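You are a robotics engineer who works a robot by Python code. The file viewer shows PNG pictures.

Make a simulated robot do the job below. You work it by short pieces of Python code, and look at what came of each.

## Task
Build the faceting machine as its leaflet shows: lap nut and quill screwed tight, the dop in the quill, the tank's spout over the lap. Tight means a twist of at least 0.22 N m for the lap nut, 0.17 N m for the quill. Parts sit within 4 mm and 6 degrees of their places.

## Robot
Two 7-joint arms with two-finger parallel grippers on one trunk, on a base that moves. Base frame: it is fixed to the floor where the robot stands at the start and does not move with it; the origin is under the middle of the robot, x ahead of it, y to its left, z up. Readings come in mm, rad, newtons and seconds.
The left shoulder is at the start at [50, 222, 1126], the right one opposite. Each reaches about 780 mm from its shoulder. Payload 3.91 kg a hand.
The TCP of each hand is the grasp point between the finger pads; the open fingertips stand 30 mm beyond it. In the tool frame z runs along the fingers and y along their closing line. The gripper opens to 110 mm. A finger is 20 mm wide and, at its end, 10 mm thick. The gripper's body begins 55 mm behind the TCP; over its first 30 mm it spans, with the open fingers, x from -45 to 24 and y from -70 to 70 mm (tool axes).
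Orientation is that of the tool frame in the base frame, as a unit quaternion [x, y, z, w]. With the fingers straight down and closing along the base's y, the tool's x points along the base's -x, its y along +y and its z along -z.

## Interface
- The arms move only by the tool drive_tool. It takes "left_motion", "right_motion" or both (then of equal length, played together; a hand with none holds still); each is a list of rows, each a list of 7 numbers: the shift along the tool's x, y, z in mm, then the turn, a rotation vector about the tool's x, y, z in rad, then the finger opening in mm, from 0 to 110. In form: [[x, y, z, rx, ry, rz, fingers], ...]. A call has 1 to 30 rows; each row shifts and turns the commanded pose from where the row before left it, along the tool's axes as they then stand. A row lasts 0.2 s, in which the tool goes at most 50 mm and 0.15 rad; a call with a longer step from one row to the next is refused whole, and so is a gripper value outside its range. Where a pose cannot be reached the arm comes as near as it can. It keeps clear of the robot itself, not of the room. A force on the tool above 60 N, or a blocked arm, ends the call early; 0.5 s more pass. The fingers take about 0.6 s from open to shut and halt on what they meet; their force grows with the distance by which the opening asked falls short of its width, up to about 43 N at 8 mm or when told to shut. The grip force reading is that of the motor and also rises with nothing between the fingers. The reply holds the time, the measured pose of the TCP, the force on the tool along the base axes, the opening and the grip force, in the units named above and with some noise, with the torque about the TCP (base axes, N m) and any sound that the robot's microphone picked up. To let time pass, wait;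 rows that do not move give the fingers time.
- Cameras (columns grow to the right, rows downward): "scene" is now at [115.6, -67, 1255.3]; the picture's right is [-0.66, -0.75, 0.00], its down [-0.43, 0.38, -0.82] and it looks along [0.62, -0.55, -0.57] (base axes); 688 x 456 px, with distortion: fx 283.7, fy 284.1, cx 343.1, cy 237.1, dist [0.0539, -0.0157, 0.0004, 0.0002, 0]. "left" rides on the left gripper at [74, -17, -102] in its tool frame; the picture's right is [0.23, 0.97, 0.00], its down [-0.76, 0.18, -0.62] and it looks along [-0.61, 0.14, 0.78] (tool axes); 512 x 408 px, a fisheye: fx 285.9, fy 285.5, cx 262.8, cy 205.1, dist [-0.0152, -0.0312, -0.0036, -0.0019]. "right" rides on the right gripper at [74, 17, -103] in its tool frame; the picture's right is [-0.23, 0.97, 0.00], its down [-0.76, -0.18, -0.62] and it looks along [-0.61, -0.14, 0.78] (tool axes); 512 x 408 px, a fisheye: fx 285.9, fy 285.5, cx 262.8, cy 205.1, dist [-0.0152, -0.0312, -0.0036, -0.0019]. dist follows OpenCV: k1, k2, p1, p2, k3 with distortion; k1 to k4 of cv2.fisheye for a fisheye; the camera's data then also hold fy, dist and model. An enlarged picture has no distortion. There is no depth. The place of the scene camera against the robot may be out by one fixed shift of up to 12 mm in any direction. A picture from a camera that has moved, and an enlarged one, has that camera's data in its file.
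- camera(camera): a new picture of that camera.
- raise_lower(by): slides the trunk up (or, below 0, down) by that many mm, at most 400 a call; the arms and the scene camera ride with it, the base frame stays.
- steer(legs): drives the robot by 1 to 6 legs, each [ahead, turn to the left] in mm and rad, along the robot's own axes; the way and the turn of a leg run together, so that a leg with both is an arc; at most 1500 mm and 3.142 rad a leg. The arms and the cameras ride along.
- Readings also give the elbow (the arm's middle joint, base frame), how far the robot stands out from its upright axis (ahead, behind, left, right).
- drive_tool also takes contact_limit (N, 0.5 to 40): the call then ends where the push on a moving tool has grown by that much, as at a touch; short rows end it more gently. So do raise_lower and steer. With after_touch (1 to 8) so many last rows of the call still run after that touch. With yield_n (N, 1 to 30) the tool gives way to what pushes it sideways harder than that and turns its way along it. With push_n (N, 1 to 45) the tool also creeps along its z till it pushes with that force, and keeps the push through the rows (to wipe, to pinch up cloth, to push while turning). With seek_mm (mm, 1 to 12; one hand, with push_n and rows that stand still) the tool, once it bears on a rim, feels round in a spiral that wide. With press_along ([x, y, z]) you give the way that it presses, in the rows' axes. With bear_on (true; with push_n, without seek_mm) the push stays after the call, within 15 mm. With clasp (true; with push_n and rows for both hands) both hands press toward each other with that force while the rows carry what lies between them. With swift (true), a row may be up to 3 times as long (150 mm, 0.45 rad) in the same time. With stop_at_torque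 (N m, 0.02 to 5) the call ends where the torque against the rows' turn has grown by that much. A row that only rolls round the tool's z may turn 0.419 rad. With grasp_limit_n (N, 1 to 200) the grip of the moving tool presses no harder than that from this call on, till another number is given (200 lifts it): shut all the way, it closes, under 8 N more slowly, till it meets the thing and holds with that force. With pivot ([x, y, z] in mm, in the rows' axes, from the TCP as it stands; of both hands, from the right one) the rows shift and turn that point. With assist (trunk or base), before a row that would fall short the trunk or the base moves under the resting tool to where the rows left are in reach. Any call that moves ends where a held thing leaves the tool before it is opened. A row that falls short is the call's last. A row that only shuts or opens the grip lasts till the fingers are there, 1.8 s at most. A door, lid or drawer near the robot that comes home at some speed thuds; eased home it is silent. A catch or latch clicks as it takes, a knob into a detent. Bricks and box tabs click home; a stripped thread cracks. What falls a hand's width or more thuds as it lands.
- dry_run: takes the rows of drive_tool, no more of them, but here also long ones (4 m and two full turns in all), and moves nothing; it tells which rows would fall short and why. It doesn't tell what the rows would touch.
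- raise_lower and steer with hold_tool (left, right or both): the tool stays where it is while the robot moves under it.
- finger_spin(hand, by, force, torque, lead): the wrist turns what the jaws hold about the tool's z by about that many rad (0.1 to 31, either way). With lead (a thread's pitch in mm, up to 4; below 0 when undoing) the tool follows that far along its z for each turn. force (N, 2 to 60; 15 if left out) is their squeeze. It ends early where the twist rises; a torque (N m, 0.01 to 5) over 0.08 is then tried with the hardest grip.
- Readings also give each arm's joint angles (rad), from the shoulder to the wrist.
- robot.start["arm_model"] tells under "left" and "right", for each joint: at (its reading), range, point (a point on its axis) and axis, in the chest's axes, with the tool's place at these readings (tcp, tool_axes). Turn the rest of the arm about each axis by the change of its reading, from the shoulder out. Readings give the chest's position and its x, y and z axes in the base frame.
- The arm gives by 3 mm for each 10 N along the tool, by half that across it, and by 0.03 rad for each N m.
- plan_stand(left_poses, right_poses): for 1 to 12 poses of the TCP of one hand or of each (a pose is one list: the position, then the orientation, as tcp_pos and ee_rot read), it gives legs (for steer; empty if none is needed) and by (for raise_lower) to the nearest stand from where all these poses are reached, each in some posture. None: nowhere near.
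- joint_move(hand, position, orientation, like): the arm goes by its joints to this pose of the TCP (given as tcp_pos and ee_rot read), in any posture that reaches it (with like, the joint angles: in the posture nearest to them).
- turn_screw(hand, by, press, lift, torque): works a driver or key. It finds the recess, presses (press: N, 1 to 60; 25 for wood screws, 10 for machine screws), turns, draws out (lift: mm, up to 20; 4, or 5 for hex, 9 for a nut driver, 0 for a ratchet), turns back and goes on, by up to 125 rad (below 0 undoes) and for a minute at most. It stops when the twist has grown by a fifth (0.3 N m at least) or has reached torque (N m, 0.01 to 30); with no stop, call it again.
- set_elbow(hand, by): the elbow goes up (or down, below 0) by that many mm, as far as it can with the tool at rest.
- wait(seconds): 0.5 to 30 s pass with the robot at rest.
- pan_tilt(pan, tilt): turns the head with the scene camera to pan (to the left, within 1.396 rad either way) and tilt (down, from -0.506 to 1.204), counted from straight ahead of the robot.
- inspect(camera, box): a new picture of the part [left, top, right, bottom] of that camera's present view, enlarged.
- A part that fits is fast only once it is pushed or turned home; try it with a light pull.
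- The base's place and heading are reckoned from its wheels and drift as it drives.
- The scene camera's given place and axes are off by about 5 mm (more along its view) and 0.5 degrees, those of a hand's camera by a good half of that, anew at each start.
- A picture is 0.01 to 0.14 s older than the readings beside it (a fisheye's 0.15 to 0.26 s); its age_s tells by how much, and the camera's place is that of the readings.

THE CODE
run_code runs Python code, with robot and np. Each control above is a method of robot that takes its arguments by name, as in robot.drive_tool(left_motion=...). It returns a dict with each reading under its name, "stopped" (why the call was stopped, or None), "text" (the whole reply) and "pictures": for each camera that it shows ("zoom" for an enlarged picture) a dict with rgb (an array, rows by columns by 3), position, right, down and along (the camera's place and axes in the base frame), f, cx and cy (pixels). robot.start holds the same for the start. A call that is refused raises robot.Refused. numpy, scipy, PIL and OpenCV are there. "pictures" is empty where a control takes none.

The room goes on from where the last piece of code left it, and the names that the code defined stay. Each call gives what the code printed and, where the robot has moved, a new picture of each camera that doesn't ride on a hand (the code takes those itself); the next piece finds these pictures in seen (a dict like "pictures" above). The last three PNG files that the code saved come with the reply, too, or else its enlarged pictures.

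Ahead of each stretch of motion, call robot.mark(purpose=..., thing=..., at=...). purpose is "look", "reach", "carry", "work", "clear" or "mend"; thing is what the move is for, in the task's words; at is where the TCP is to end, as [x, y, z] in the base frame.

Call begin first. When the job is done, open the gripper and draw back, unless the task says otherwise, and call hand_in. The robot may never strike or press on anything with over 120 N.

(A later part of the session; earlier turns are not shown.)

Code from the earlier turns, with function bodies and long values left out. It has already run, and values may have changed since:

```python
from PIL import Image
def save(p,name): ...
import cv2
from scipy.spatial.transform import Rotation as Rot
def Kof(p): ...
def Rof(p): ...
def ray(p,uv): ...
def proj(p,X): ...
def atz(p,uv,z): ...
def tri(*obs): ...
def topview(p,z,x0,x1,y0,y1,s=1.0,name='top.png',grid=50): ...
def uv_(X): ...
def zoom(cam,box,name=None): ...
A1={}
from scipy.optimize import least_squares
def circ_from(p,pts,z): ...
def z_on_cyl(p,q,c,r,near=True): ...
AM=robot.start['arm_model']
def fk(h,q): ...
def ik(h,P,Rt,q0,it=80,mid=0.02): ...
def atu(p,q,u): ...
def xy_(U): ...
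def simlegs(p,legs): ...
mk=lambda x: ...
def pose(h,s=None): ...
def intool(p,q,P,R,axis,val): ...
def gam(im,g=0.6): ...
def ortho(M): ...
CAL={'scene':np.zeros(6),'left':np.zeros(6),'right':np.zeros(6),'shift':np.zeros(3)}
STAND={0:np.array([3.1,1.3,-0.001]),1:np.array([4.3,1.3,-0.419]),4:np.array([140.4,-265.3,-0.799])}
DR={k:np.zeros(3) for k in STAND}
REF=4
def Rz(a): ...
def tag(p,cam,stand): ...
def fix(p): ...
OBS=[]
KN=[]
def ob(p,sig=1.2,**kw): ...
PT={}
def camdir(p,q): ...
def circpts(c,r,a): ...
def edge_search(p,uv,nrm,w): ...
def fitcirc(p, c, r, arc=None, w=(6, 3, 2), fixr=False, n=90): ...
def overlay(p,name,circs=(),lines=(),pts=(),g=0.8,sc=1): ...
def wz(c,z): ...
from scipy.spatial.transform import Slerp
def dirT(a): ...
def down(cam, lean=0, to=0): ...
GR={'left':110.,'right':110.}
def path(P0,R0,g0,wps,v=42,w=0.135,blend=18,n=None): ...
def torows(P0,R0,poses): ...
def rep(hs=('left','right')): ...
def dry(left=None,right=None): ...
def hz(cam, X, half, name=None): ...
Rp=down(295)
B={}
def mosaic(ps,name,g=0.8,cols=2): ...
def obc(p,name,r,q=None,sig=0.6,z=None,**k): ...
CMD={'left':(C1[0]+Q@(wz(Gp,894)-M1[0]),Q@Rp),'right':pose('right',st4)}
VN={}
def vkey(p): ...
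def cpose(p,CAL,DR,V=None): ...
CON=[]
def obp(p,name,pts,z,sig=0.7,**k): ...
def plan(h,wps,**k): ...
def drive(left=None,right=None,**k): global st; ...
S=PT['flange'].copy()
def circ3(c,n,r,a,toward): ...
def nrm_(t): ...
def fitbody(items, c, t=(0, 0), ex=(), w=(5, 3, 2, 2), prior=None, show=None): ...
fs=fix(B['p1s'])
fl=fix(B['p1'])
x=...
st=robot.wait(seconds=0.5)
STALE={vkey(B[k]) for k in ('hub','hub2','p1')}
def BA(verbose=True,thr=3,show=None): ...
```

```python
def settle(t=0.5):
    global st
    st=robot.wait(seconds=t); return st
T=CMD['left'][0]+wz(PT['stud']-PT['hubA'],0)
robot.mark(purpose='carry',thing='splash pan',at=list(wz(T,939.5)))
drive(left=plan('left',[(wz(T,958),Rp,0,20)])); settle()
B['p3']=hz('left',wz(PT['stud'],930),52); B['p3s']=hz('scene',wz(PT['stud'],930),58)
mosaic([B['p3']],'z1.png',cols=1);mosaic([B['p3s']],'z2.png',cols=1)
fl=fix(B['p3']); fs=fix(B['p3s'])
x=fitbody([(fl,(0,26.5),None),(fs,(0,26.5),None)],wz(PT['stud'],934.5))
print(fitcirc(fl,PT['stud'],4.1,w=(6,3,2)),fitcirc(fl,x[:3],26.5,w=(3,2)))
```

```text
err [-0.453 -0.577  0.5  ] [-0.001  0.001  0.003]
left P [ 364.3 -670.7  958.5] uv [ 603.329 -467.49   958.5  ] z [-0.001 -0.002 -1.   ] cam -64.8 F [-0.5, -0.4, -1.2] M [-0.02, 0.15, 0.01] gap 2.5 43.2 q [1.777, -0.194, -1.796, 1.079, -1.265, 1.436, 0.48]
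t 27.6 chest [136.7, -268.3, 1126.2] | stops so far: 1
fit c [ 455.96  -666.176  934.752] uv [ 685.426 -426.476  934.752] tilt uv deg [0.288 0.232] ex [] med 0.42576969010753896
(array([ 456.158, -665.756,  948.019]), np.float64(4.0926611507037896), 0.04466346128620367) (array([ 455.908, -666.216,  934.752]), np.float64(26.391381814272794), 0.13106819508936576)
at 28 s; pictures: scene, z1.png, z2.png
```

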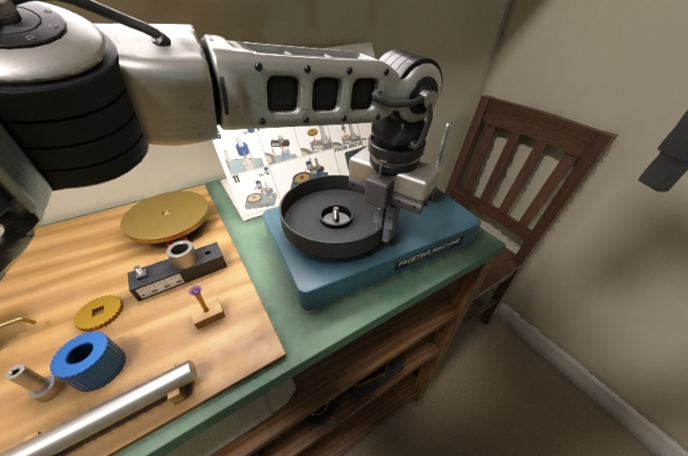

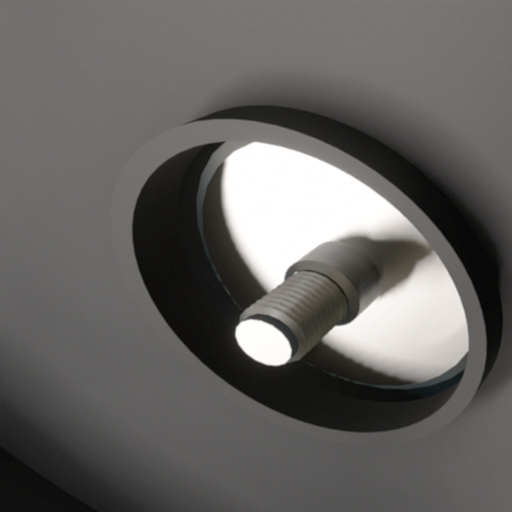

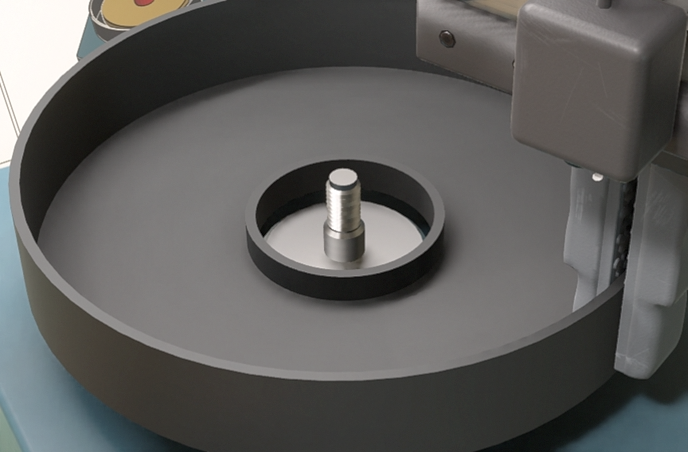

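```python
def line(h,d,step=4,g=None,R=None):
    P0,R0=CMD[h]; d=np.array(d,float); n=max(1,int(np.ceil(np.linalg.norm(d)/step))); sl=Slerp([0,1],Rot.from_matrix([R0,R0 if R is None else R]))
    return torows(P0,R0,[(P0+d*(i+1)/n,sl((i+1)/n).as_matrix(),GR[h] if g is None else g) for i in range(n)])
ob(B['p3'],stud=(263.5,342)); ob(B['p3s'],stud=(343,177))
drive(left=line('left',[0.3,0.4,-21],3),contact_limit=4); settle(); rep(['left'])
B['p4s']=hz('scene',wz(PT['stud'],920),66,'z2.png')
```

```text
left P [ 364.5 -669.3  941.1] uv [ 602.949 -466.128  941.1  ] z [ 0.    -0.004 -1.   ] cam -65.0 F [0.5, 0.4, 1.9] M [0.0, 0.07, -0.05] gap 2.5 43.2 q [1.747, -0.192, -1.817, 1.089, -1.286, 1.405, 0.487]
t 30.5 chest [136.6, -268.2, 1126.2] | stops so far: 1 | stopped in row 8 (left hand): the force on the tool changed by as much as was asked; the commanded pose now lies on the row's line, as far along as the tool got
left P [ 364.4 -669.3  941.1] uv [ 602.858 -466.168  941.1  ] z [ 0.002 -0.005 -1.   ] cam -64.8 F [-0.8, 1.6, 1.8] M [-0.1, 0.09, 0.0] gap 2.5 43.2 q [1.747, -0.192, -1.817, 1.089, -1.286, 1.405, 0.487]
t 31.0 chest [136.6, -268.2, 1126.2] | stops so far: 1
at 31 s; pictures: scene, z2.png
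```

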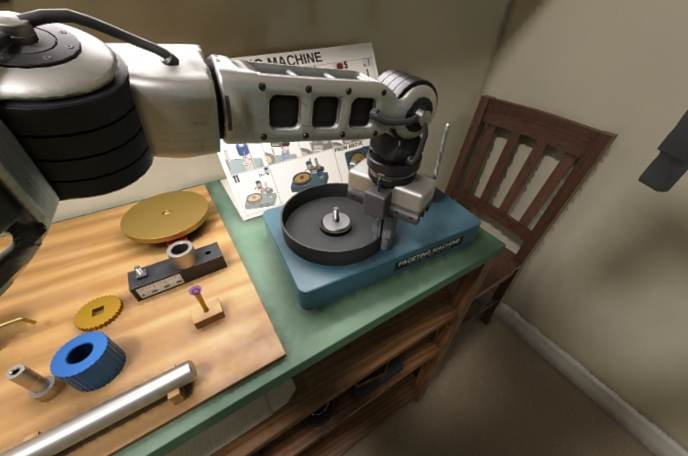

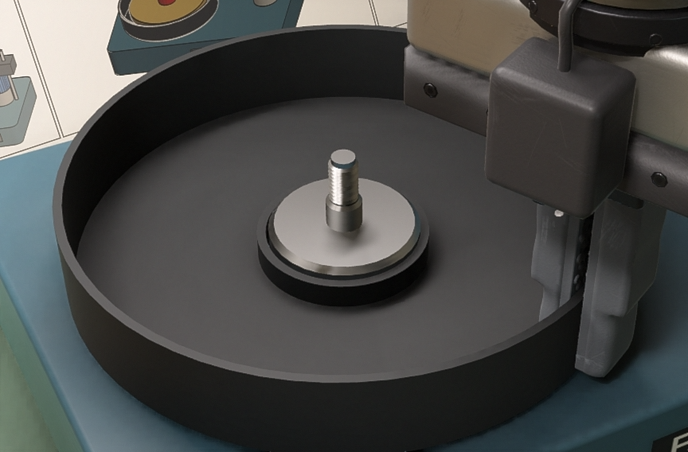

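```python
P=CMD['left'][0]
robot.mark(purpose='clear',thing='splash pan',at=list(wz(P,1030)))
rows=[[0,0,0,0,0,0,20],[0,0,0,0,0,0,20]]; GR['left']=20; rows+=plan('left',[(wz(P,1030),None,20,35)])
drive(left=rows)
ob(B['p4s'],stud=(343,157.5))
B['p5s']=hz('scene',wz(PT['stud'],920),66,'z2.png')
robot.mark(purpose='reach',thing='lap',at=list(xy_([898,-74,907])))
s_before=st
st=robot.steer(legs=[[0,-0.327+0.799]]); rep(); print(st['robot x, y, heading'])
st=robot.pan_tilt(pan=-0.3,tilt=0.72)
```

```text
err [ 0.6 -0.1  0.1] [ 0.003  0.    -0.   ]
left P [ 365.1 -669.4 1030.1] uv [ 603.539 -465.978 1030.1  ] z [-0.001 -0.002 -1.   ] cam -65.0 F [0.5, -0.1, -0.3] M [-0.01, -0.02, -0.01] gap 19.7 0.0 q [1.89, -0.194, -1.709, 1.03, -1.203, 1.562, 0.45]
t 33.1 chest [136.6, -268.2, 1126.2] | stops so far: 1
left P [ 522.7 -522.5 1029.9] uv [ 688.73 -268.09 1029.9 ] z [ 0.006 -0.001 -1.   ] cam -38.0 F [-0.3, -0.4, 0.6] M [0.0, 0.01, 0.01] gap 19.7 0.0 q [1.888, -0.195, -1.71, 1.026, -1.203, 1.564, 0.449]
right P [ 302.4 -703.  1133.2] uv [ 559.652 -521.962 1133.2  ] z [ 0.    -0.002 -1.   ] cam -175.0 F [0.1, 0.0, 0.5] M [0.03, -0.01, 0.01] gap 110.1 0.1 q [-0.042, 1.857, 0.588, 2.028, -1.051, 1.901, -2.505]
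t 35.2 chest [136.6, -268.2, 1126.2] | stops so far: 1
[136.0, -270.4, -0.331]
at 36 s; pictures: scene, z2.png
```

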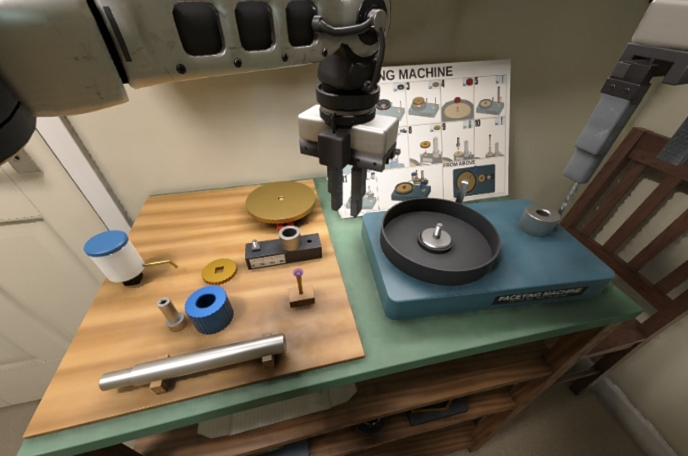

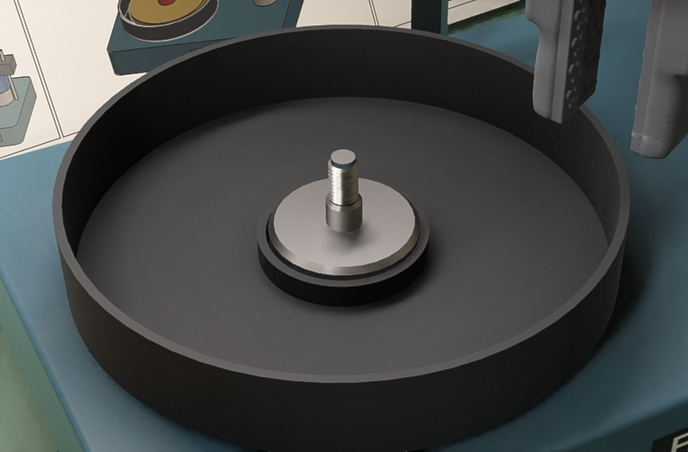

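```python
settle(); st5=st
STAND[5]=np.array(st['robot x, y, heading']); DR[5]=np.zeros(3); REF=5
CMD={h:pose(h) for h in ('left','right')}
C={}
def hzp(cam,X,half,names=()):
    p=hz(cam,X,half); p['ov']=overlay(fix(p),None,pts=[PT[n] for n in names]); return p
C['s1']=hz('scene',(PT['lap']+PT['bush']+PT['hstud'])/3,62); C['s2']=hz('scene',(PT['blue']+PT['gear']+PT['quill'])/3,62)
C['s3']=hz('scene',PT['stud'],70); C['s4']=hz('scene',(PT['sock']*2+PT['post'])/3+[0,0,12],76)
mosaic([C[k] for k in ('s1','s2','s3','s4')],'z1.png')
C['L']=tag(robot.camera(camera='left')['pictures']['left'],'left',5); C['R']=tag(robot.camera(camera='right')['pictures']['right'],'right',5)
mosaic([C['L'],C['R']],'z2.png')
for k in ('s1','s2','s3','s4'):
    print(k,{n:np.round(q,0).tolist() for n in ('lap','bush','hstud','hhole','hFL','gem','blue','quill','gear','stud','flange','sock','post','rod') for q in proj(fix(C[k]),PT[n]) if 0<q[0]<688 and 0<q[1]<452})
```

```text
s1 {'lap': [373.0, 99.0], 'bush': [417.0, 286.0], 'hstud': [225.0, 330.0], 'hhole': [528.0, 333.0], 'hFL': [174.0, 426.0]}
s2 {'hFL': [590.0, 59.0], 'blue': [379.0, 290.0], 'quill': [151.0, 294.0], 'gear': [451.0, 121.0]}
s3 {'stud': [346.0, 227.0], 'flange': [329.0, 286.0], 'post': [469.0, 12.0]}
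s4 {'stud': [2.0, 357.0], 'sock': [455.0, 301.0], 'post': [116.0, 158.0], 'rod': [676.0, 49.0]}
at 37 s; pictures: scene, z1.png, z2.png
```

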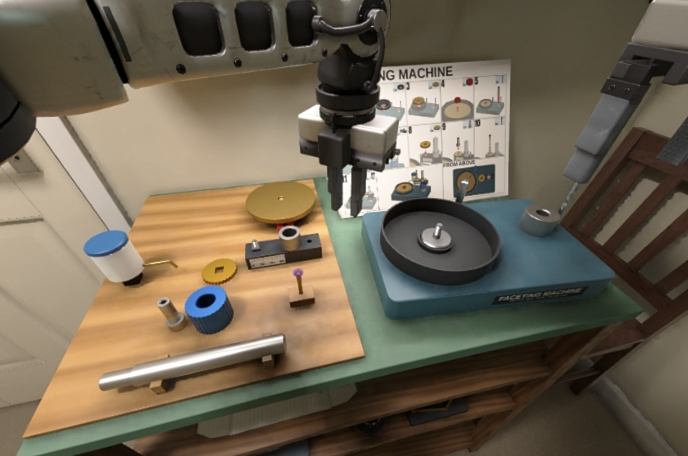

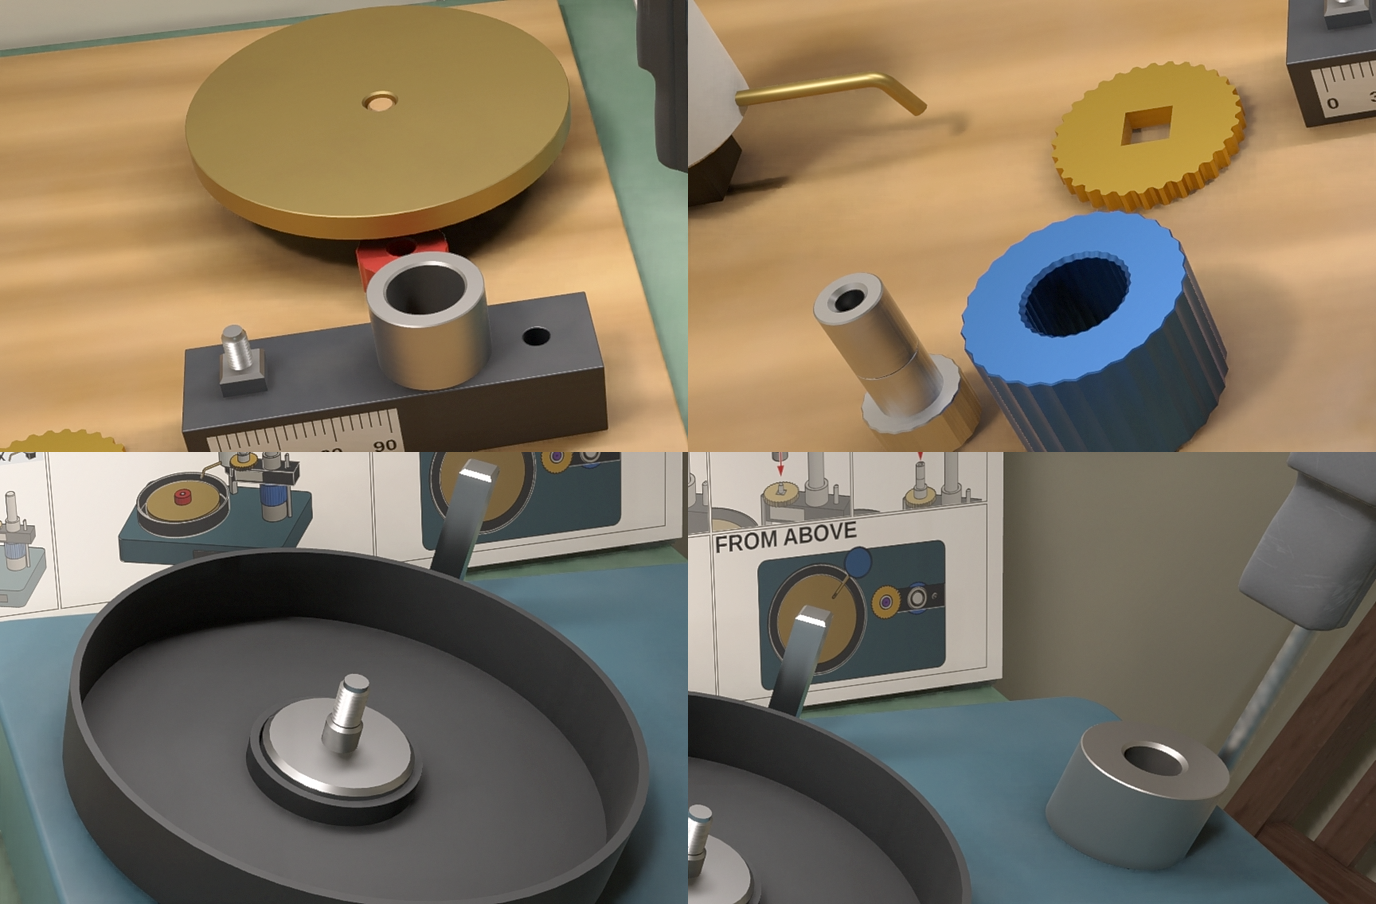

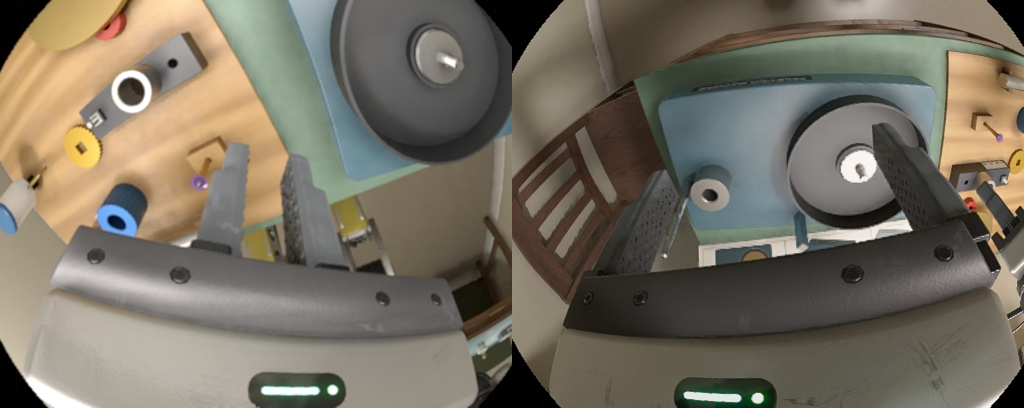

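```python
ob(C['s1'],lap=(380,101),bush=(425.5,288),hstud=(233,331),hhole=(537,336),hFL=(183,426),hBL=(185,350),hBR=(585,292),hFR=(604,366))
ob(C['s2'],blue=(387,294),quill=(160,297),gear=(459,125.5),g1=(484,105),g2=(482,138),g3=(433,146),g4=(437,113))
ob(C['s3'],stud=(356,229),post=(480,14)); ob(C['s4'],sock=(468,307),post=(126,161))
C['L1']=hz('left',(PT['bush']+PT['hhole'])/2,42); C['L2']=hz('left',PT['stud'],40); C['L3']=hz('left',(PT['gear']+PT['hstud'])/2,40); C['L4']=hz('left',PT['gem'],43)
mosaic([C[k] for k in ('L1','L2','L3','L4')],'z1.png',g=1)
C['R1']=hz('right',(PT['sock']+PT['rod'])/2,52); C['R2']=hz('right',PT['stud'],43); C['R3']=hz('right',PT['post'],43); C['R4']=hz('right',(PT['gem']+PT['hhole'])/2,40)
mosaic([C[k] for k in ('R1','R2','R3','R4')],'z2.png',g=1)
```

```text
at 37 s; pictures: z1.png, z2.png
```

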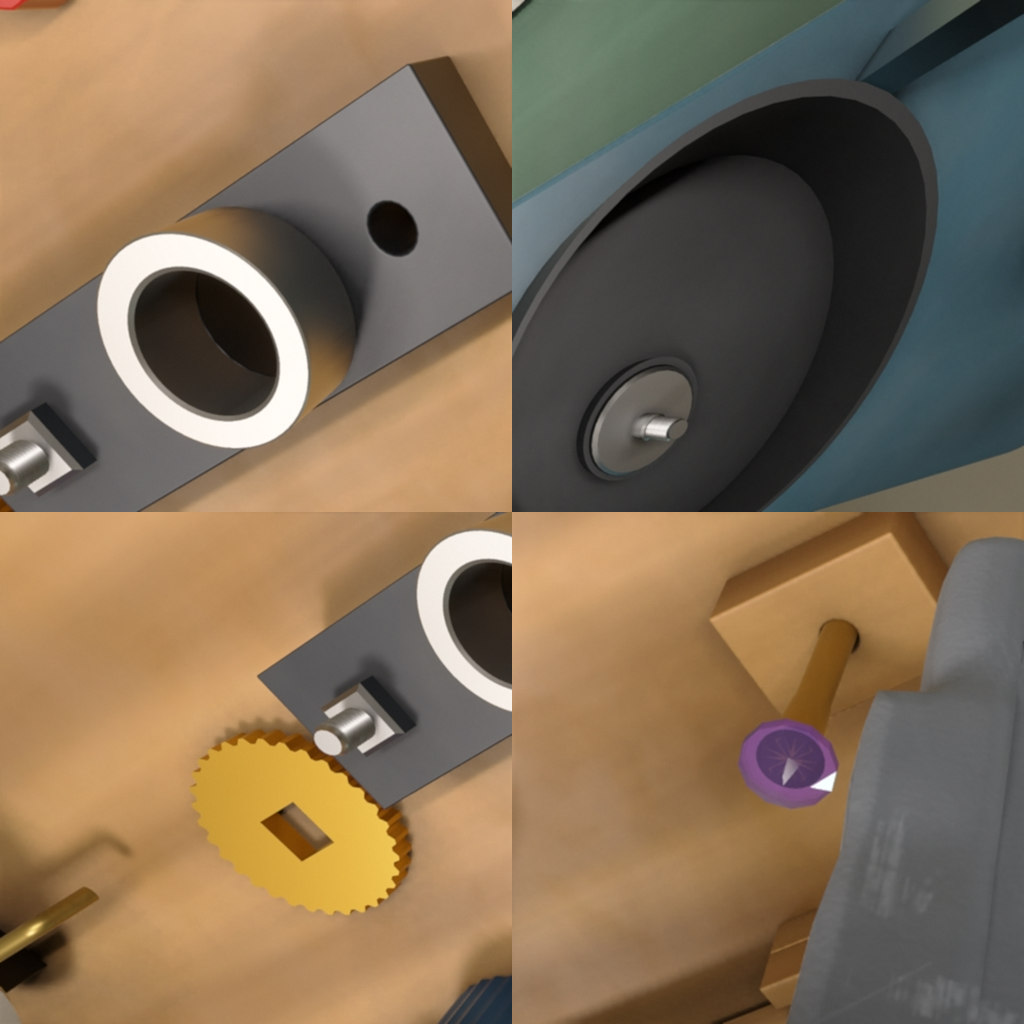

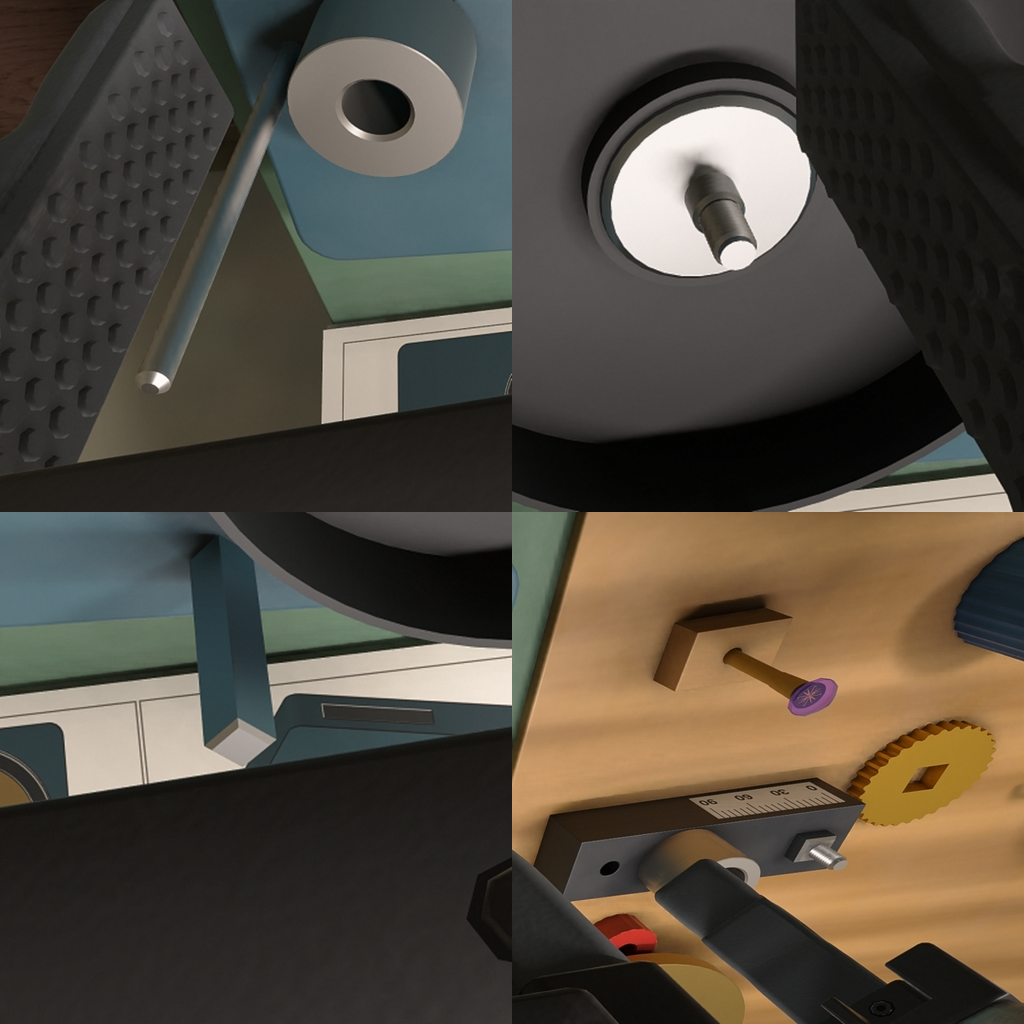

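```python
ob(C['L1'],hhole=(392.5,228.5),hBR=(410,64)); obp(C['L1'],'bush',[(98,305),(165,234),(308,380),(240,447)],916.4)
ob(C['L2'],stud=(166,429)); ob(C['L3'],hstud=(327,229),hBL=(258,164),hFL=(384,296),g1=(294,290),g2=(333,330),g3=(303,349),g4=(261,309),gear=(298,320))
ob(C['L4'],sig=2.5,gem=(276,251)); ob(C['L4'],dFL=(198,109))
ob(C['R1'],rod=(151,389)); obp(C['R1'],'sock',[(289,95),(360,38),(462,120),(390,176)],940.4)
ob(C['R2'],stud=(226,255.5)); obp(C['R2'],'flange',[(99,200),(215,106),(298,175),(180,275)],921.3)
ob(C['R3'],post=(240,234)); ob(C['R4'],hhole=(97.5,356),hstud=(328.5,351),gem=(302,184),hFL=(353,293),hFR=(68,329),hBR=(46,390),gear=(415,266))
obc(C['s1'],'lap',75,q=(380,101),w=(4,2)); obp(C['s4'],'sock',[(393,297),(440,271),(541,325),(490,345)],940.4)
CON[:]=[lambda P:np.r_[(P['g1']+P['g2']+P['g3']+P['g4'])/4-P['gear'],[P[k][2]-P['gear'][2] for k in('g1','g2','g3','g4')]]/0.15, lambda P:np.r_[(P['stud']-P['flange'])[:2],[P[k][2]-P['hhole'][2] for k in('hFL','hFR','hBL','hBR')]]/0.15]
BA()
```

```text
bush [ 619.693 -470.316  916.4  ] [ 756.537 -181.297  916.4  ] 18.54 0.12
  sock [ 378.824 -846.056  940.4  ] [ 687.167 -622.19   940.4  ] 25.76 0.17
  flange [ 453.586 -666.286  921.3  ] [ 683.297 -427.531  921.3  ] 23.8 0.16
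  lap [ 754.571 -517.212  894.223] 75.29 0.21
  sock [ 378.853 -847.729  940.4  ] [ 687.867 -623.709  940.4  ] 25.98 0.18
rms 0.550259925641876
scene [-4.734  5.2   -7.336] [ 0.119 -0.347 -0.424]
left [-0.906 -3.337  0.896] [-0.139 -0.068 -0.008]
right [ 3.314 -0.633  4.404] [-0.09   0.007  0.048]
shift [-2.656  3.357 -1.969] []
{0: array([ 1.819, -1.598,  0.   ]), 1: array([ 0.405, -3.049,  0.004]), 4: array([-0.372, -0.147, -0.   ]), 5: array([0., 0., 0.])}
bFR [ 386.456 -457.773  855.776] [ 537.959 -263.638  855.776] [2.8 3.7 4.1]
blue [ 565.308 -306.798  902.794] [640.967 -53.47  902.794] [0.9 0.9 0.9]
bush [ 618.927 -467.949  915.336] [ 754.883 -179.437  915.336] [0.8 0.7 0.8]
flange [ 456.35  -665.956  921.515] [ 685.694 -426.117  921.515] [0.7 0.7 0.7]
g1 [ 658.029 -351.851  865.662] [743.979 -57.418 865.662] [0.9 0.9 0.9]
g2 [ 644.611 -346.374  865.721] [729.491 -57.801 865.721] [0.9 0.9 0.9]
g3 [ 649.928 -332.825  865.663] [728.909 -43.258 865.663] [0.9 0.9 0.9]
g4 [ 663.576 -338.412  865.648] [743.651 -42.883 865.648] [0.9 0.9 0.9]
gear [ 654.03  -342.377  865.686] [736.506 -50.353 865.686] [0.9 0.9 0.9]
gem [ 522.31  -433.727  919.305] [ 652.662 -186.973  919.305] [0.8 0.7 0.8]
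hBL [ 667.952 -400.242  887.476] [772.53  -97.729 887.476] [0.9 0.8 0.9]
hBLb [ 663.004 -399.882  851.833] [767.855 -99.39  851.833] [3.2 0.9 3.9]
hBR [ 616.646 -525.415  887.501] [ 775.912 -232.967  887.501] [0.8 0.7 0.9]
hFL [ 631.945 -385.508  887.607] [733.638 -98.725 887.607] [0.9 0.8 0.9]
hFR [ 580.138 -510.595  887.514] [ 736.527 -234.084  887.514] [0.9 0.8 0.9]
hhole [ 606.042 -499.541  887.532] [ 755.796 -213.544  887.532] [0.8 0.7 0.8]
hstud [ 642.368 -410.937  908.815] [ 753.41  -117.813  908.815] [0.9 0.8 0.8]
hub [ 854.485 -328.785  868.698] [914.559  42.729 868.698] [1.4 1.2 1.3]
hubA [ 458.96  -667.     971.712] [ 688.503 -426.023  971.712] [0.8 0.7 0.7]
lBL [ 667.731 -616.62   851.417] [ 859.371 -295.916  851.417] [3.5 2.3 3. ]
lTL [ 798.969 -669.671 1114.298] [1000.863 -291.692 1114.298] [7.9 5.3 2. ]
lap [ 757.511 -515.748  893.769] [ 900.988 -167.45   893.769] [2.2 1.2 1.6]
post [ 498.954 -777.29   972.674] [ 769.486 -510.907  972.674] [1.  1.  0.9]
quill [ 585.239 -260.463  915.353] [640.575  -3.032 915.353] [0.9 0.9 0.9]
rod [ 368.121 -879.669 1042.534] [ 690.89  -657.268 1042.534] [1.2 2.  1.3]
sock [ 381.658 -846.718  940.443] [ 690.028 -621.655  940.443] [1.  1.3 1.2]
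stud [ 456.322 -665.933  948.2  ] [ 685.66  -426.107  948.2  ] [0.7 0.7 0.6]
at 37 s; pictures: none, as the robot has not moved
```

```python
def plan2(wl,wr,**k):
    n=max(len(path(*CMD['left'],GR['left'],wl,**k)),len(path(*CMD['right'],GR['right'],wr,**k)))
    return plan('left',wl,n=n,**k),plan('right',wr,n=n,**k)
ax=dirT(80); RL=down(350,30,350); RR=down(170,25,350); gL,gR=20,16
def lap_tcp(c,clr=0): return c+ax*(85+gL/2+clr)-21*RL[:,2], c-ax*(85+gR/2+clr)-21*RR[:,2]
Lc=PT['lap']-[0,0,5]; TL,TR=lap_tcp(Lc,3.5)
rl,rr=plan2([(TL+[0,0,70],RL,gL),(TL+[0,0,40],RL,gL,25)],[(TR+[0,0,70]-15*dirT(0),RR,gR),(TR+[0,0,40],RR,gR,25)])
r=dry(rl,rr)
if r.get('every row is in reach') is not None or 'every row' in r['text']:
    robot.mark(purpose='reach',thing='lap',at=list(TR))
    drive(rl,rr); settle()
    C['La']=hz('left',PT['lap'],43); C['Ra']=hz('right',PT['lap'],43); C['Rb']=hz('right',Lc-ax*85,70); C['Lb']=hz('left',Lc+ax*80,70)
    mosaic([C[k] for k in ('La','Ra','Lb','Rb')],'z1.png'); mosaic([C['La']['full'],C['Ra']['full']],'z2.png')
```

```text
DRY 14 right hand would fall short: row 10, 11, 12, 13 (row 10: joint 1, 2 at its end (1 is at the shoulder); short by 27.0 mm and 0.035 rad; the last pose is in reach with the trunk moved by 50.0 mm; with assist the robot looks for a place from which the rows are in reach)
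at 37 s; pictures: scene
```

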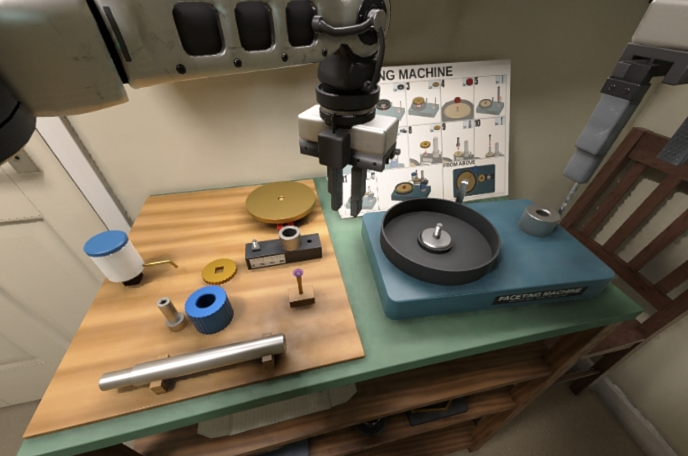

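```python
def chest(s=None):
    s=s or st; return np.array(s['chest position'],float),ortho(np.array(s['chest axes']).T)
def ikw(h,P,R,q0):
    Pc,Rc=chest(); return ik(h,Rc.T@(P-Pc),Rc.T@R,q0)
def fkw(h,q):
    Pc,Rc=chest(); p,R,pts,_=fk(h,q); return Pc+Rc@p,Rc@R,Pc+pts@Rc.T
def sols(h,P,R,n=40,seed=0):
    rg=np.array(AM[h]['range']); rs=np.random.RandomState(seed); out=[]
    for i in range(n):
        q,e=ikw(h,P,R,rg[:,0]+(rg[:,1]-rg[:,0])*rs.uniform(0.15,0.85,7))
        if e<3e-3: out.append((q,float(np.minimum(q-rg[:,0],rg[:,1]-q).min()),uv_(fkw(h,q)[2][3])))
    return sorted(out,key=lambda o:-o[1])
for o in sols('right',TR+[0,0,40],RR)[:12]: print(o[0],round(o[1],2),o[2])
TLs,TRs=lap_tcp(wz(PT['stud'],926.5))
print()
for o in sols('right',TRs,RR)[:12]: print(o[0],round(o[1],2),o[2])
print(st['right_joint angles'],uv_(st['right_elbow']))
```

```text
[ 1.688  0.3   -1.816  1.103 -1.772  1.229 -2.008] 0.7 [ 595.753 -451.578 1155.133]
[ 1.49   0.311 -1.442  1.104  1.076 -1.412  1.066] 0.6 [ 596.004 -454.447 1105.506]
[ 1.82   0.25  -2.081  1.104 -1.552  1.088 -1.993] 0.48 [ 592.048 -439.095 1188.983]
[ 1.359  0.278 -1.187  1.105  0.869 -1.523  0.99 ] 0.48 [ 592.933 -446.39  1072.22 ]
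[ 1.347  0.273 -1.162  1.104  0.849 -1.533  0.981] 0.47 [ 592.51  -445.101 1069.125]
[ 1.316  0.259 -1.101  1.103 -2.345  1.557 -2.184] 0.45 [ 591.315 -441.571 1061.374]
[ 1.267  0.234 -0.999  1.106  0.707 -1.596  0.919] 0.41 [ 588.888 -435.25  1048.804]
[ 1.231  0.207 -0.917  1.104  0.633 -1.624  0.882] 0.38 [ 586.745 -428.541 1039.363]
[ 1.203  0.185 -0.853  1.104  0.574 -1.644  0.852] 0.36 [ 584.827 -422.902 1032.217]
[ 1.125  0.102 -0.654  1.104  0.377 -1.698  0.748] 0.31 [ 577.739 -401.872 1012.22 ]
[ 1.108  0.08  -0.607  1.105  0.328 -1.708  0.72 ] 0.3 [ 575.769 -396.171 1007.979]
[ 1.002 -0.304  0.063  1.104 -0.4   -1.693  0.307] 0.1 [ 543.815 -298.32   989.699]

[ 0.425  1.383 -0.372  2.224 -2.032  1.474 -2.171] 0.29 [ 370.023 -693.869 1076.778]
[ 0.732  1.46  -0.724  2.224 -1.996  1.39  -2.132] 0.29 [ 369.409 -697.239 1102.011]
[ 1.484  1.496 -1.514  2.224 -1.967  1.319 -2.1  ] 0.29 [ 369.759 -698.158 1123.671]
[ 1.027  1.485 -1.037  2.225  1.161 -1.355  1.025] 0.29 [ 369.427 -697.934 1112.779]
[ 0.612  1.443 -0.593  2.225  1.137 -1.412  1.   ] 0.29 [ 369.294 -696.647 1095.496]
[ 0.367  1.355 -0.299  2.225  1.096 -1.501  0.955] 0.29 [ 369.874 -692.264 1068.073]
[ 1.074  1.487 -1.086  2.225  1.162 -1.351  1.027] 0.29 [ 369.445 -697.988 1114.082]
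[ 1.004  1.484 -1.014  2.225  1.16  -1.357  1.025] 0.29 [ 369.334 -697.927 1112.162]
[ 0.42   1.385 -0.368  2.225  1.111 -1.472  0.972] 0.29 [ 369.568 -694.052 1077.218]
[-0.866  1.673  0.801  2.224  1.201 -1.25   1.07 ] 0.29 [ 370.543 -697.4   1144.541]
[-0.904  1.669  0.842  2.225  1.198 -1.255  1.069] 0.25 [ 370.435 -697.518 1143.03 ]
[ 0.236  1.019  0.005  2.224  0.92  -1.797  0.77 ] 0.21 [ 379.773 -655.345  979.249]
[-0.042, 1.857, 0.588, 2.028, -1.051, 1.901, -2.505] [ 348.746 -687.051 1217.9  ]
at 37 s; pictures: none, as the robot has not moved
```

```python
def jsim(h,q1,n=10):
    q0=np.array(st[h+'_joint angles'])
    for t in np.linspace(0,1,n+1):
        P,R,pts=fkw(h,q0+(q1-q0)*t); print(round(t,1),uv_(P).round(),uv_(R[:,2]).round(2),'cam',uv_(P+R@[74,0,-102]).round(),'wrist',uv_(pts[5]).round(),'elbow',uv_(pts[3]).round())
PJ=TR+[0,0,70]-15*dirT(0)
qj,e=ikw('right',PJ,RR,[1.688,0.3,-1.816,1.103,-1.772,1.229,-2.008]); print(qj,e); jsim('right',qj)
```

```text
[ 1.75   0.339 -1.8    1.2   -1.753  1.288 -1.973] 0.0001225325207483927
0.0 [ 560. -522. 1132.] [-0. -0. -1.] cam [ 487. -528. 1234.] wrist [ 560. -521. 1322.] elbow [ 347. -687. 1220.]
0.1 [ 583. -548. 1104.] [ 0.04  0.17 -0.99] cam [ 506. -557. 1203.] wrist [ 576. -580. 1291.] elbow [ 340. -699. 1175.]
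0.2 [ 611. -558. 1067.] [ 0.07  0.31 -0.95] cam [ 532. -571. 1164.] wrist [ 597. -617. 1247.] elbow [ 348. -702. 1130.]
0.3 [ 644. -547. 1027.] [ 0.08  0.42 -0.9 ] cam [ 566. -565. 1124.] wrist [ 628. -627. 1198.] elbow [ 370. -696. 1089.]
0.4 [ 680. -515.  990.] [ 0.07  0.49 -0.87] cam [ 605. -538. 1088.] wrist [ 667. -609. 1155.] elbow [ 404. -680. 1059.]
0.5 [ 715. -467.  961.] [ 0.04  0.52 -0.86] cam [ 643. -493. 1060.] wrist [ 707. -565. 1123.] elbow [ 445. -656. 1043.]
0.6 [ 746. -410.  941.] [ 0.02  0.49 -0.87] cam [ 675. -434. 1042.] wrist [ 742. -502. 1107.] elbow [ 488. -625. 1042.]
0.7 [ 773. -354.  932.] [ 0.03  0.4  -0.91] cam [ 699. -372. 1033.] wrist [ 766. -431. 1105.] elbow [ 529. -589. 1057.]
0.8 [ 798. -308.  932.] [ 0.1   0.27 -0.96] cam [ 717. -315. 1028.] wrist [ 779. -360. 1114.] elbow [ 562. -548. 1086.]
0.9 [ 826. -277.  945.] [ 0.23  0.11 -0.97] cam [ 732. -270. 1029.] wrist [ 783. -297. 1129.] elbow [ 584. -506. 1126.]
1.0 [ 860. -261.  978.] [ 0.42 -0.07 -0.91] cam [ 752. -242. 1039.] wrist [ 781. -247. 1150.] elbow [ 591. -463. 1173.]
at 37 s; pictures: none, as the robot has not moved
```

```python
PJ=xy_([665,-465,1105]); RJ=down(178,9,350)
qj,e=ikw('right',PJ,RJ,[1.5,0.8,-1.0,1.6,-1.6,1.8,-2.3]); print(qj,e); jsim('right',qj)
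```

```text
[ 1.713  1.11  -1.165  1.886 -1.477  1.977 -2.236] 0.0004324931157384409
0.0 [ 560. -522. 1132.] [-0. -0. -1.] cam [ 487. -528. 1234.] wrist [ 560. -521. 1322.] elbow [ 347. -687. 1220.]
0.1 [ 561. -541. 1124.] [ 0.02  0.04 -1.  ] cam [ 485. -545. 1224.] wrist [ 557. -550. 1314.] elbow [ 336. -695. 1198.]
0.2 [ 565. -553. 1113.] [ 0.04  0.09 -0.99] cam [ 487. -557. 1212.] wrist [ 557. -571. 1302.] elbow [ 332. -700. 1175.]
0.3 [ 571. -558. 1101.] [ 0.05  0.14 -0.99] cam [ 493. -563. 1199.] wrist [ 562. -584. 1289.] elbow [ 336. -703. 1153.]
0.4 [ 581. -555. 1090.] [ 0.06  0.17 -0.98] cam [ 502. -562. 1188.] wrist [ 571. -588. 1277.] elbow [ 347. -702. 1134.]
0.5 [ 594. -547. 1081.] [ 0.06  0.19 -0.98] cam [ 515. -556. 1179.] wrist [ 583. -583. 1267.] elbow [ 364. -699. 1119.]
0.6 [ 609. -533. 1077.] [ 0.06  0.2  -0.98] cam [ 529. -543. 1174.] wrist [ 597. -570. 1263.] elbow [ 385. -694. 1111.]
0.7 [ 625. -516. 1077.] [ 0.07  0.18 -0.98] cam [ 544. -526. 1173.] wrist [ 611. -549. 1264.] elbow [ 408. -686. 1111.]
0.8 [ 639. -498. 1082.] [ 0.09  0.13 -0.99] cam [ 557. -505. 1177.] wrist [ 623. -523. 1269.] elbow [ 432. -676. 1118.]
0.9 [ 653. -480. 1091.] [ 0.11  0.06 -0.99] cam [ 568. -482. 1184.] wrist [ 632. -492. 1280.] elbow [ 453. -665. 1133.]
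1.0 [ 665. -465. 1105.] [ 0.15 -0.03 -0.99] cam [ 576. -460. 1194.] wrist [ 636. -460. 1293.] elbow [ 470. -652. 1155.]
at 37 s; pictures: none, as the robot has not moved
```

```python
def jmove(h,P,R,like):
    global st
    st=robot.joint_move(hand=h,position=[float(x) for x in P],orientation=[float(x) for x in Rot.from_matrix(R).as_quat()],like=[float(x) for x in like])
    CMD[h]=pose(h) if st['stopped'] else (np.array(P,float),R); rep([h])
PJ=xy_([670,-465,1085]); RJ=down(178,12,350)
qj,e=ikw('right',PJ,RJ,[1.9,1.1,-1.5,1.9,-1.5,1.8,-2.2]); print(qj,e); jsim('right',qj,5)
robot.mark(purpose='reach',thing='lap',at=list(TR))
jmove('right',PJ,RJ,qj)
rl,rr=plan2([(TL+[0,0,70],RL,gL),(TL+[0,0,40],RL,gL,25)],[(TR+[0,0,70]-15*dirT(0),RR,gR),(TR+[0,0,40],RR,gR,25)])
r=dry(rl,rr)
if 'every row' in r['text']:
    drive(rl,rr); settle()
    C['La']=hz('left',PT['lap'],43); C['Ra']=hz('right',PT['lap'],43); C['Rb']=hz('right',Lc-ax*85,70); C['Lb']=hz('left',Lc+ax*80,70)
    mosaic([C[k] for k in ('La','Ra','Lb','Rb')],'z1.png'); mosaic([C['La']['full'],C['Ra']['full']],'z2.png')
```

```text
[ 1.914  1.169 -1.478  1.945 -1.475  1.795 -2.241] 2.704385050717123e-05
0.0 [ 560. -522. 1132.] [-0. -0. -1.] cam [ 487. -528. 1234.] wrist [ 560. -521. 1322.] elbow [ 347. -687. 1220.]
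0.2 [ 566. -551. 1108.] [ 0.05  0.1  -0.99] cam [ 488. -555. 1207.] wrist [ 558. -569. 1297.] elbow [ 330. -700. 1178.]
0.4 [ 586. -548. 1081.] [ 0.07  0.18 -0.98] cam [ 505. -556. 1178.] wrist [ 572. -583. 1268.] elbow [ 343. -703. 1138.]
0.6 [ 615. -522. 1066.] [ 0.09  0.2  -0.98] cam [ 532. -533. 1160.] wrist [ 598. -560. 1251.] elbow [ 379. -696. 1119.]
0.8 [ 645. -487. 1067.] [ 0.13  0.13 -0.98] cam [ 559. -495. 1159.] wrist [ 621. -512. 1254.] elbow [ 421. -681. 1131.]
1.0 [ 670. -465. 1085.] [ 0.2  -0.04 -0.98] cam [ 577. -459. 1170.] wrist [ 631. -458. 1271.] elbow [ 451. -662. 1173.]
right P [ 426.6 -693.9 1084.4] uv [ 669.699 -463.668 1084.4  ] z [ 0.206 -0.029 -0.978] cam 178.3 F [0.8, 0.3, 0.0] M [0.02, 0.03, 0.01] gap 110.1 0.1 q [2.0, 1.171, -1.583, 1.944, -1.452, 1.754, -2.25]
t 41.3 chest [136.7, -268.2, 1126.5] | stops so far: 1
DRY 11 every row is in reach
err [ 0.642 -0.409 -2.855] [0.001 0.002 0.001]
err [ 1.742 -1.014 -0.501] [ 0.003  0.002 -0.001]
left P [ 804.1 -428.4  944.1] uv [908.503 -68.739 944.1  ] z [ 0.491 -0.087 -0.867] cam -10.0 F [0.2, 0.3, 0.2] M [0.03, -0.01, 0.0] gap 19.7 0.0 q [1.641, 0.119, -1.84, 0.763, -1.546, 0.958, 0.438]
right P [ 698.3 -592.1  947.3] uv [ 877.494 -261.17   947.3  ] z [ 0.414 -0.072 -0.908] cam 169.9 F [-0.2, -0.9, -0.5] M [-0.01, 0.0, 0.04] gap 16.6 0.1 q [1.639, 0.304, -1.726, 1.093, -1.838, 1.272, -2.026]
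t 44.0 chest [136.6, -268.2, 1126.2] | stops so far: 1
at 44 s; pictures: scene, z1.png, z2.png
```

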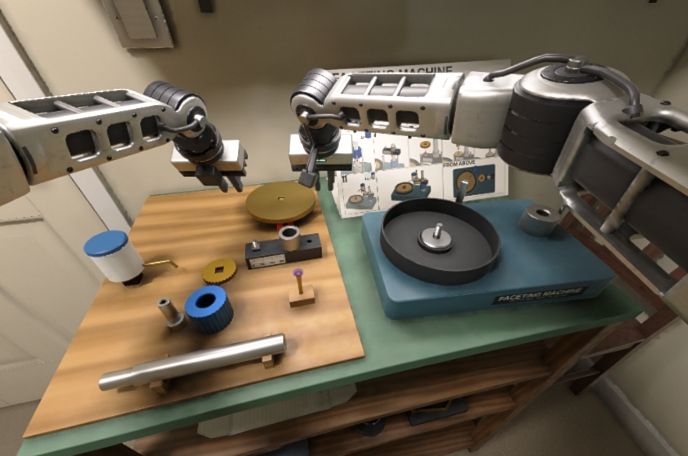

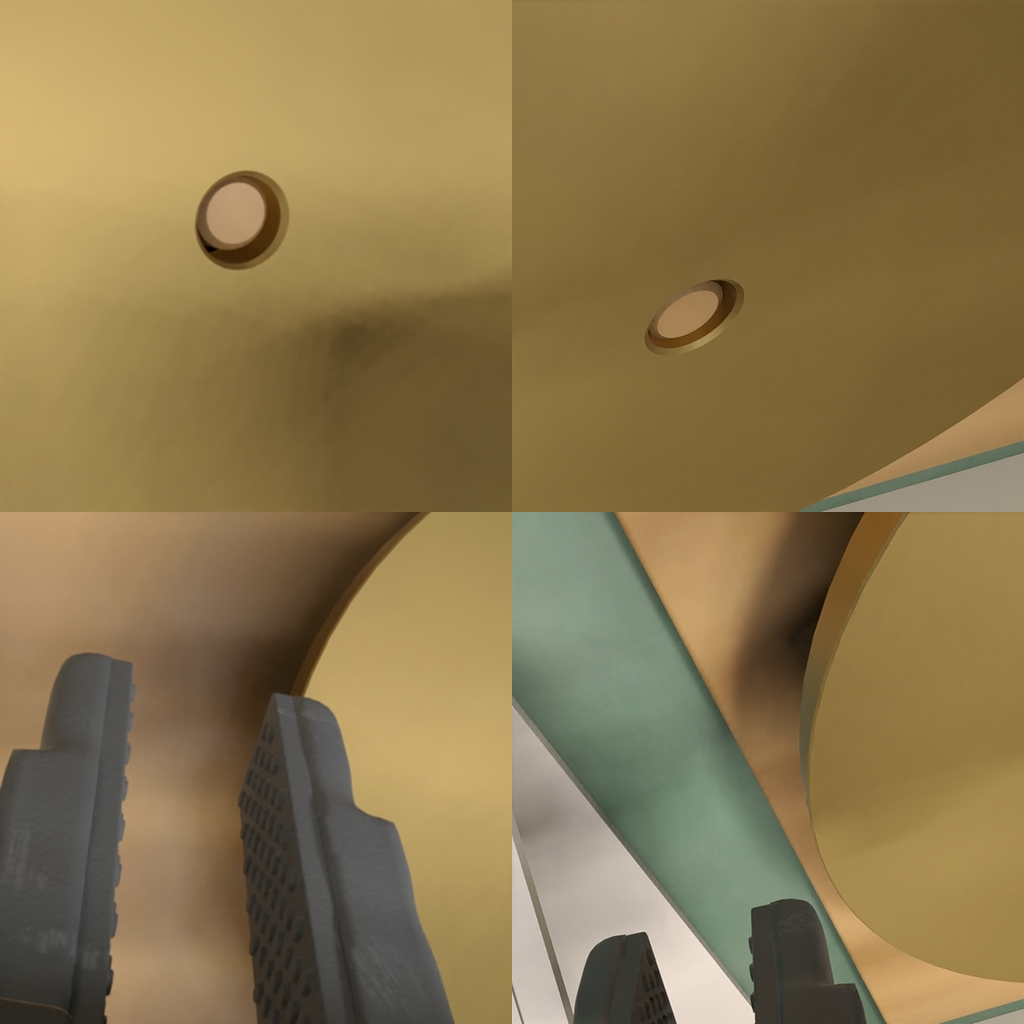

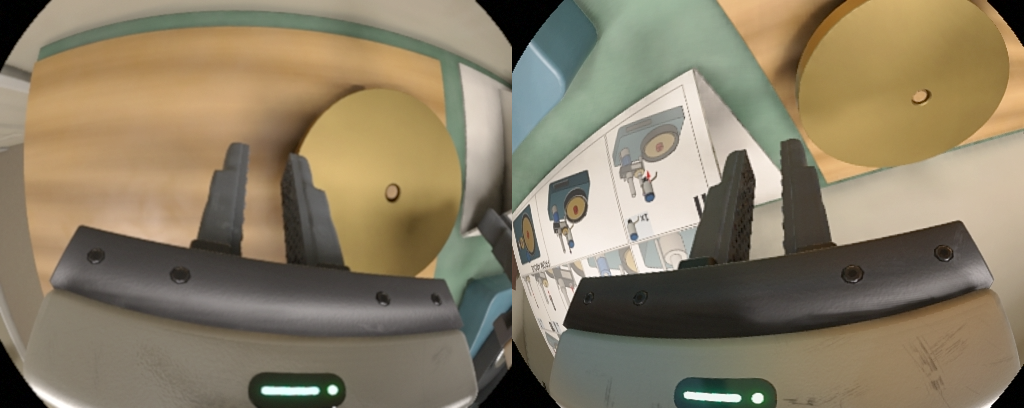

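```python
rep()
for h in CMD: print(h,'err',pose(h)[0]-CMD[h][0])
obp(C['La'],'lap',[(195,225),(245,170),(289,215),(238,269)],894)
obp(C['Ra'],'lap',[(133,340),(205,280),(232,293),(155,354)],894)
ob(C['Ra']['full'],sig=0.7,lBL=(183,68))
BA(False,show=['lap','stud','lBL'])
for k in ('La','Ra'):
    print(VN[vkey(C[k])],fitcirc(fix(C[k]['full']),PT['lap'],75,w=(3,2)))
print(fitcirc(fix(C['s1']),PT['lap'],75,w=(3,2)))
f=fix(C['s3']); c,r,e=circ_from(f,[(78,235),(290,99),(641,310),(300,420)],939); print('pan in',fitcirc(f,wz(PT['stud'],939),91.5,w=(3,2)),'out',fitcirc(f,wz(PT['stud'],939),94.7,w=(3,2)))
overlay(f,'z1.png',[(wz(PT['stud'],939),91.5)]);
```

```text
left P [ 803.7 -428.8  944.2] uv [908.298 -69.266 944.2  ] z [ 0.491 -0.087 -0.867] cam -10.0 F [0.0, 0.8, 1.0] M [0.01, -0.01, 0.0] gap 19.7 0.1 q [1.641, 0.119, -1.84, 0.763, -1.546, 0.958, 0.438]
right P [ 698.2 -592.3  947.6] uv [ 877.483 -261.394  947.6  ] z [ 0.413 -0.07  -0.908] cam 169.9 F [0.3, 0.2, 0.5] M [-0.02, 0.01, 0.01] gap 16.6 0.1 q [1.639, 0.305, -1.726, 1.094, -1.838, 1.272, -2.025]
t 44.5 chest [136.6, -268.2, 1126.1] | stops so far: 1
left err [ 0.242 -0.809 -2.755]
right err [ 1.642 -1.214 -0.201]
  lap [ 762.112 -519.218  894.   ] [ 906.596 -168.775  894.   ] 7.19 0.06
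  lap [ 758.18  -518.606  894.   ] [ 902.75  -169.798  894.   ] 7.17 0.12
rms 0.5686053886993574
lBL [ 665.002 -614.867  853.296] [ 856.168 -295.409  853.296] [1.1 1.1 1.4]
lap [ 760.569 -517.725  892.263] [ 904.583 -168.029  892.263] [0.9 0.6 0.9]
stud [ 456.028 -666.101  948.4  ] [ 685.458 -426.38   948.4  ] [0.6 0.6 0.5]
[-1.195  1.358  0.448 -0.    -0.001  0.   ] (array([ 761.202, -517.301,  892.263]), np.float64(75.53049552159627), 0.2684409318683061)
[ 0.414 -0.095 -0.412  0.     0.    -0.   ] (array([ 759.766, -517.889,  892.263]), np.float64(75.74365334243983), 0.1942095417837136)
(array([ 760.178, -517.193,  892.263]), np.float64(75.86173902290503), 0.20680555910768778)
pan in (array([ 456.604, -666.642,  939.   ]), np.float64(91.7229882047911), 0.12587353448414687) out (array([ 456.601, -666.609,  939.   ]), np.float64(94.81558756834029), 0.12777312486307824)
at 44 s; pictures: z1.png
```

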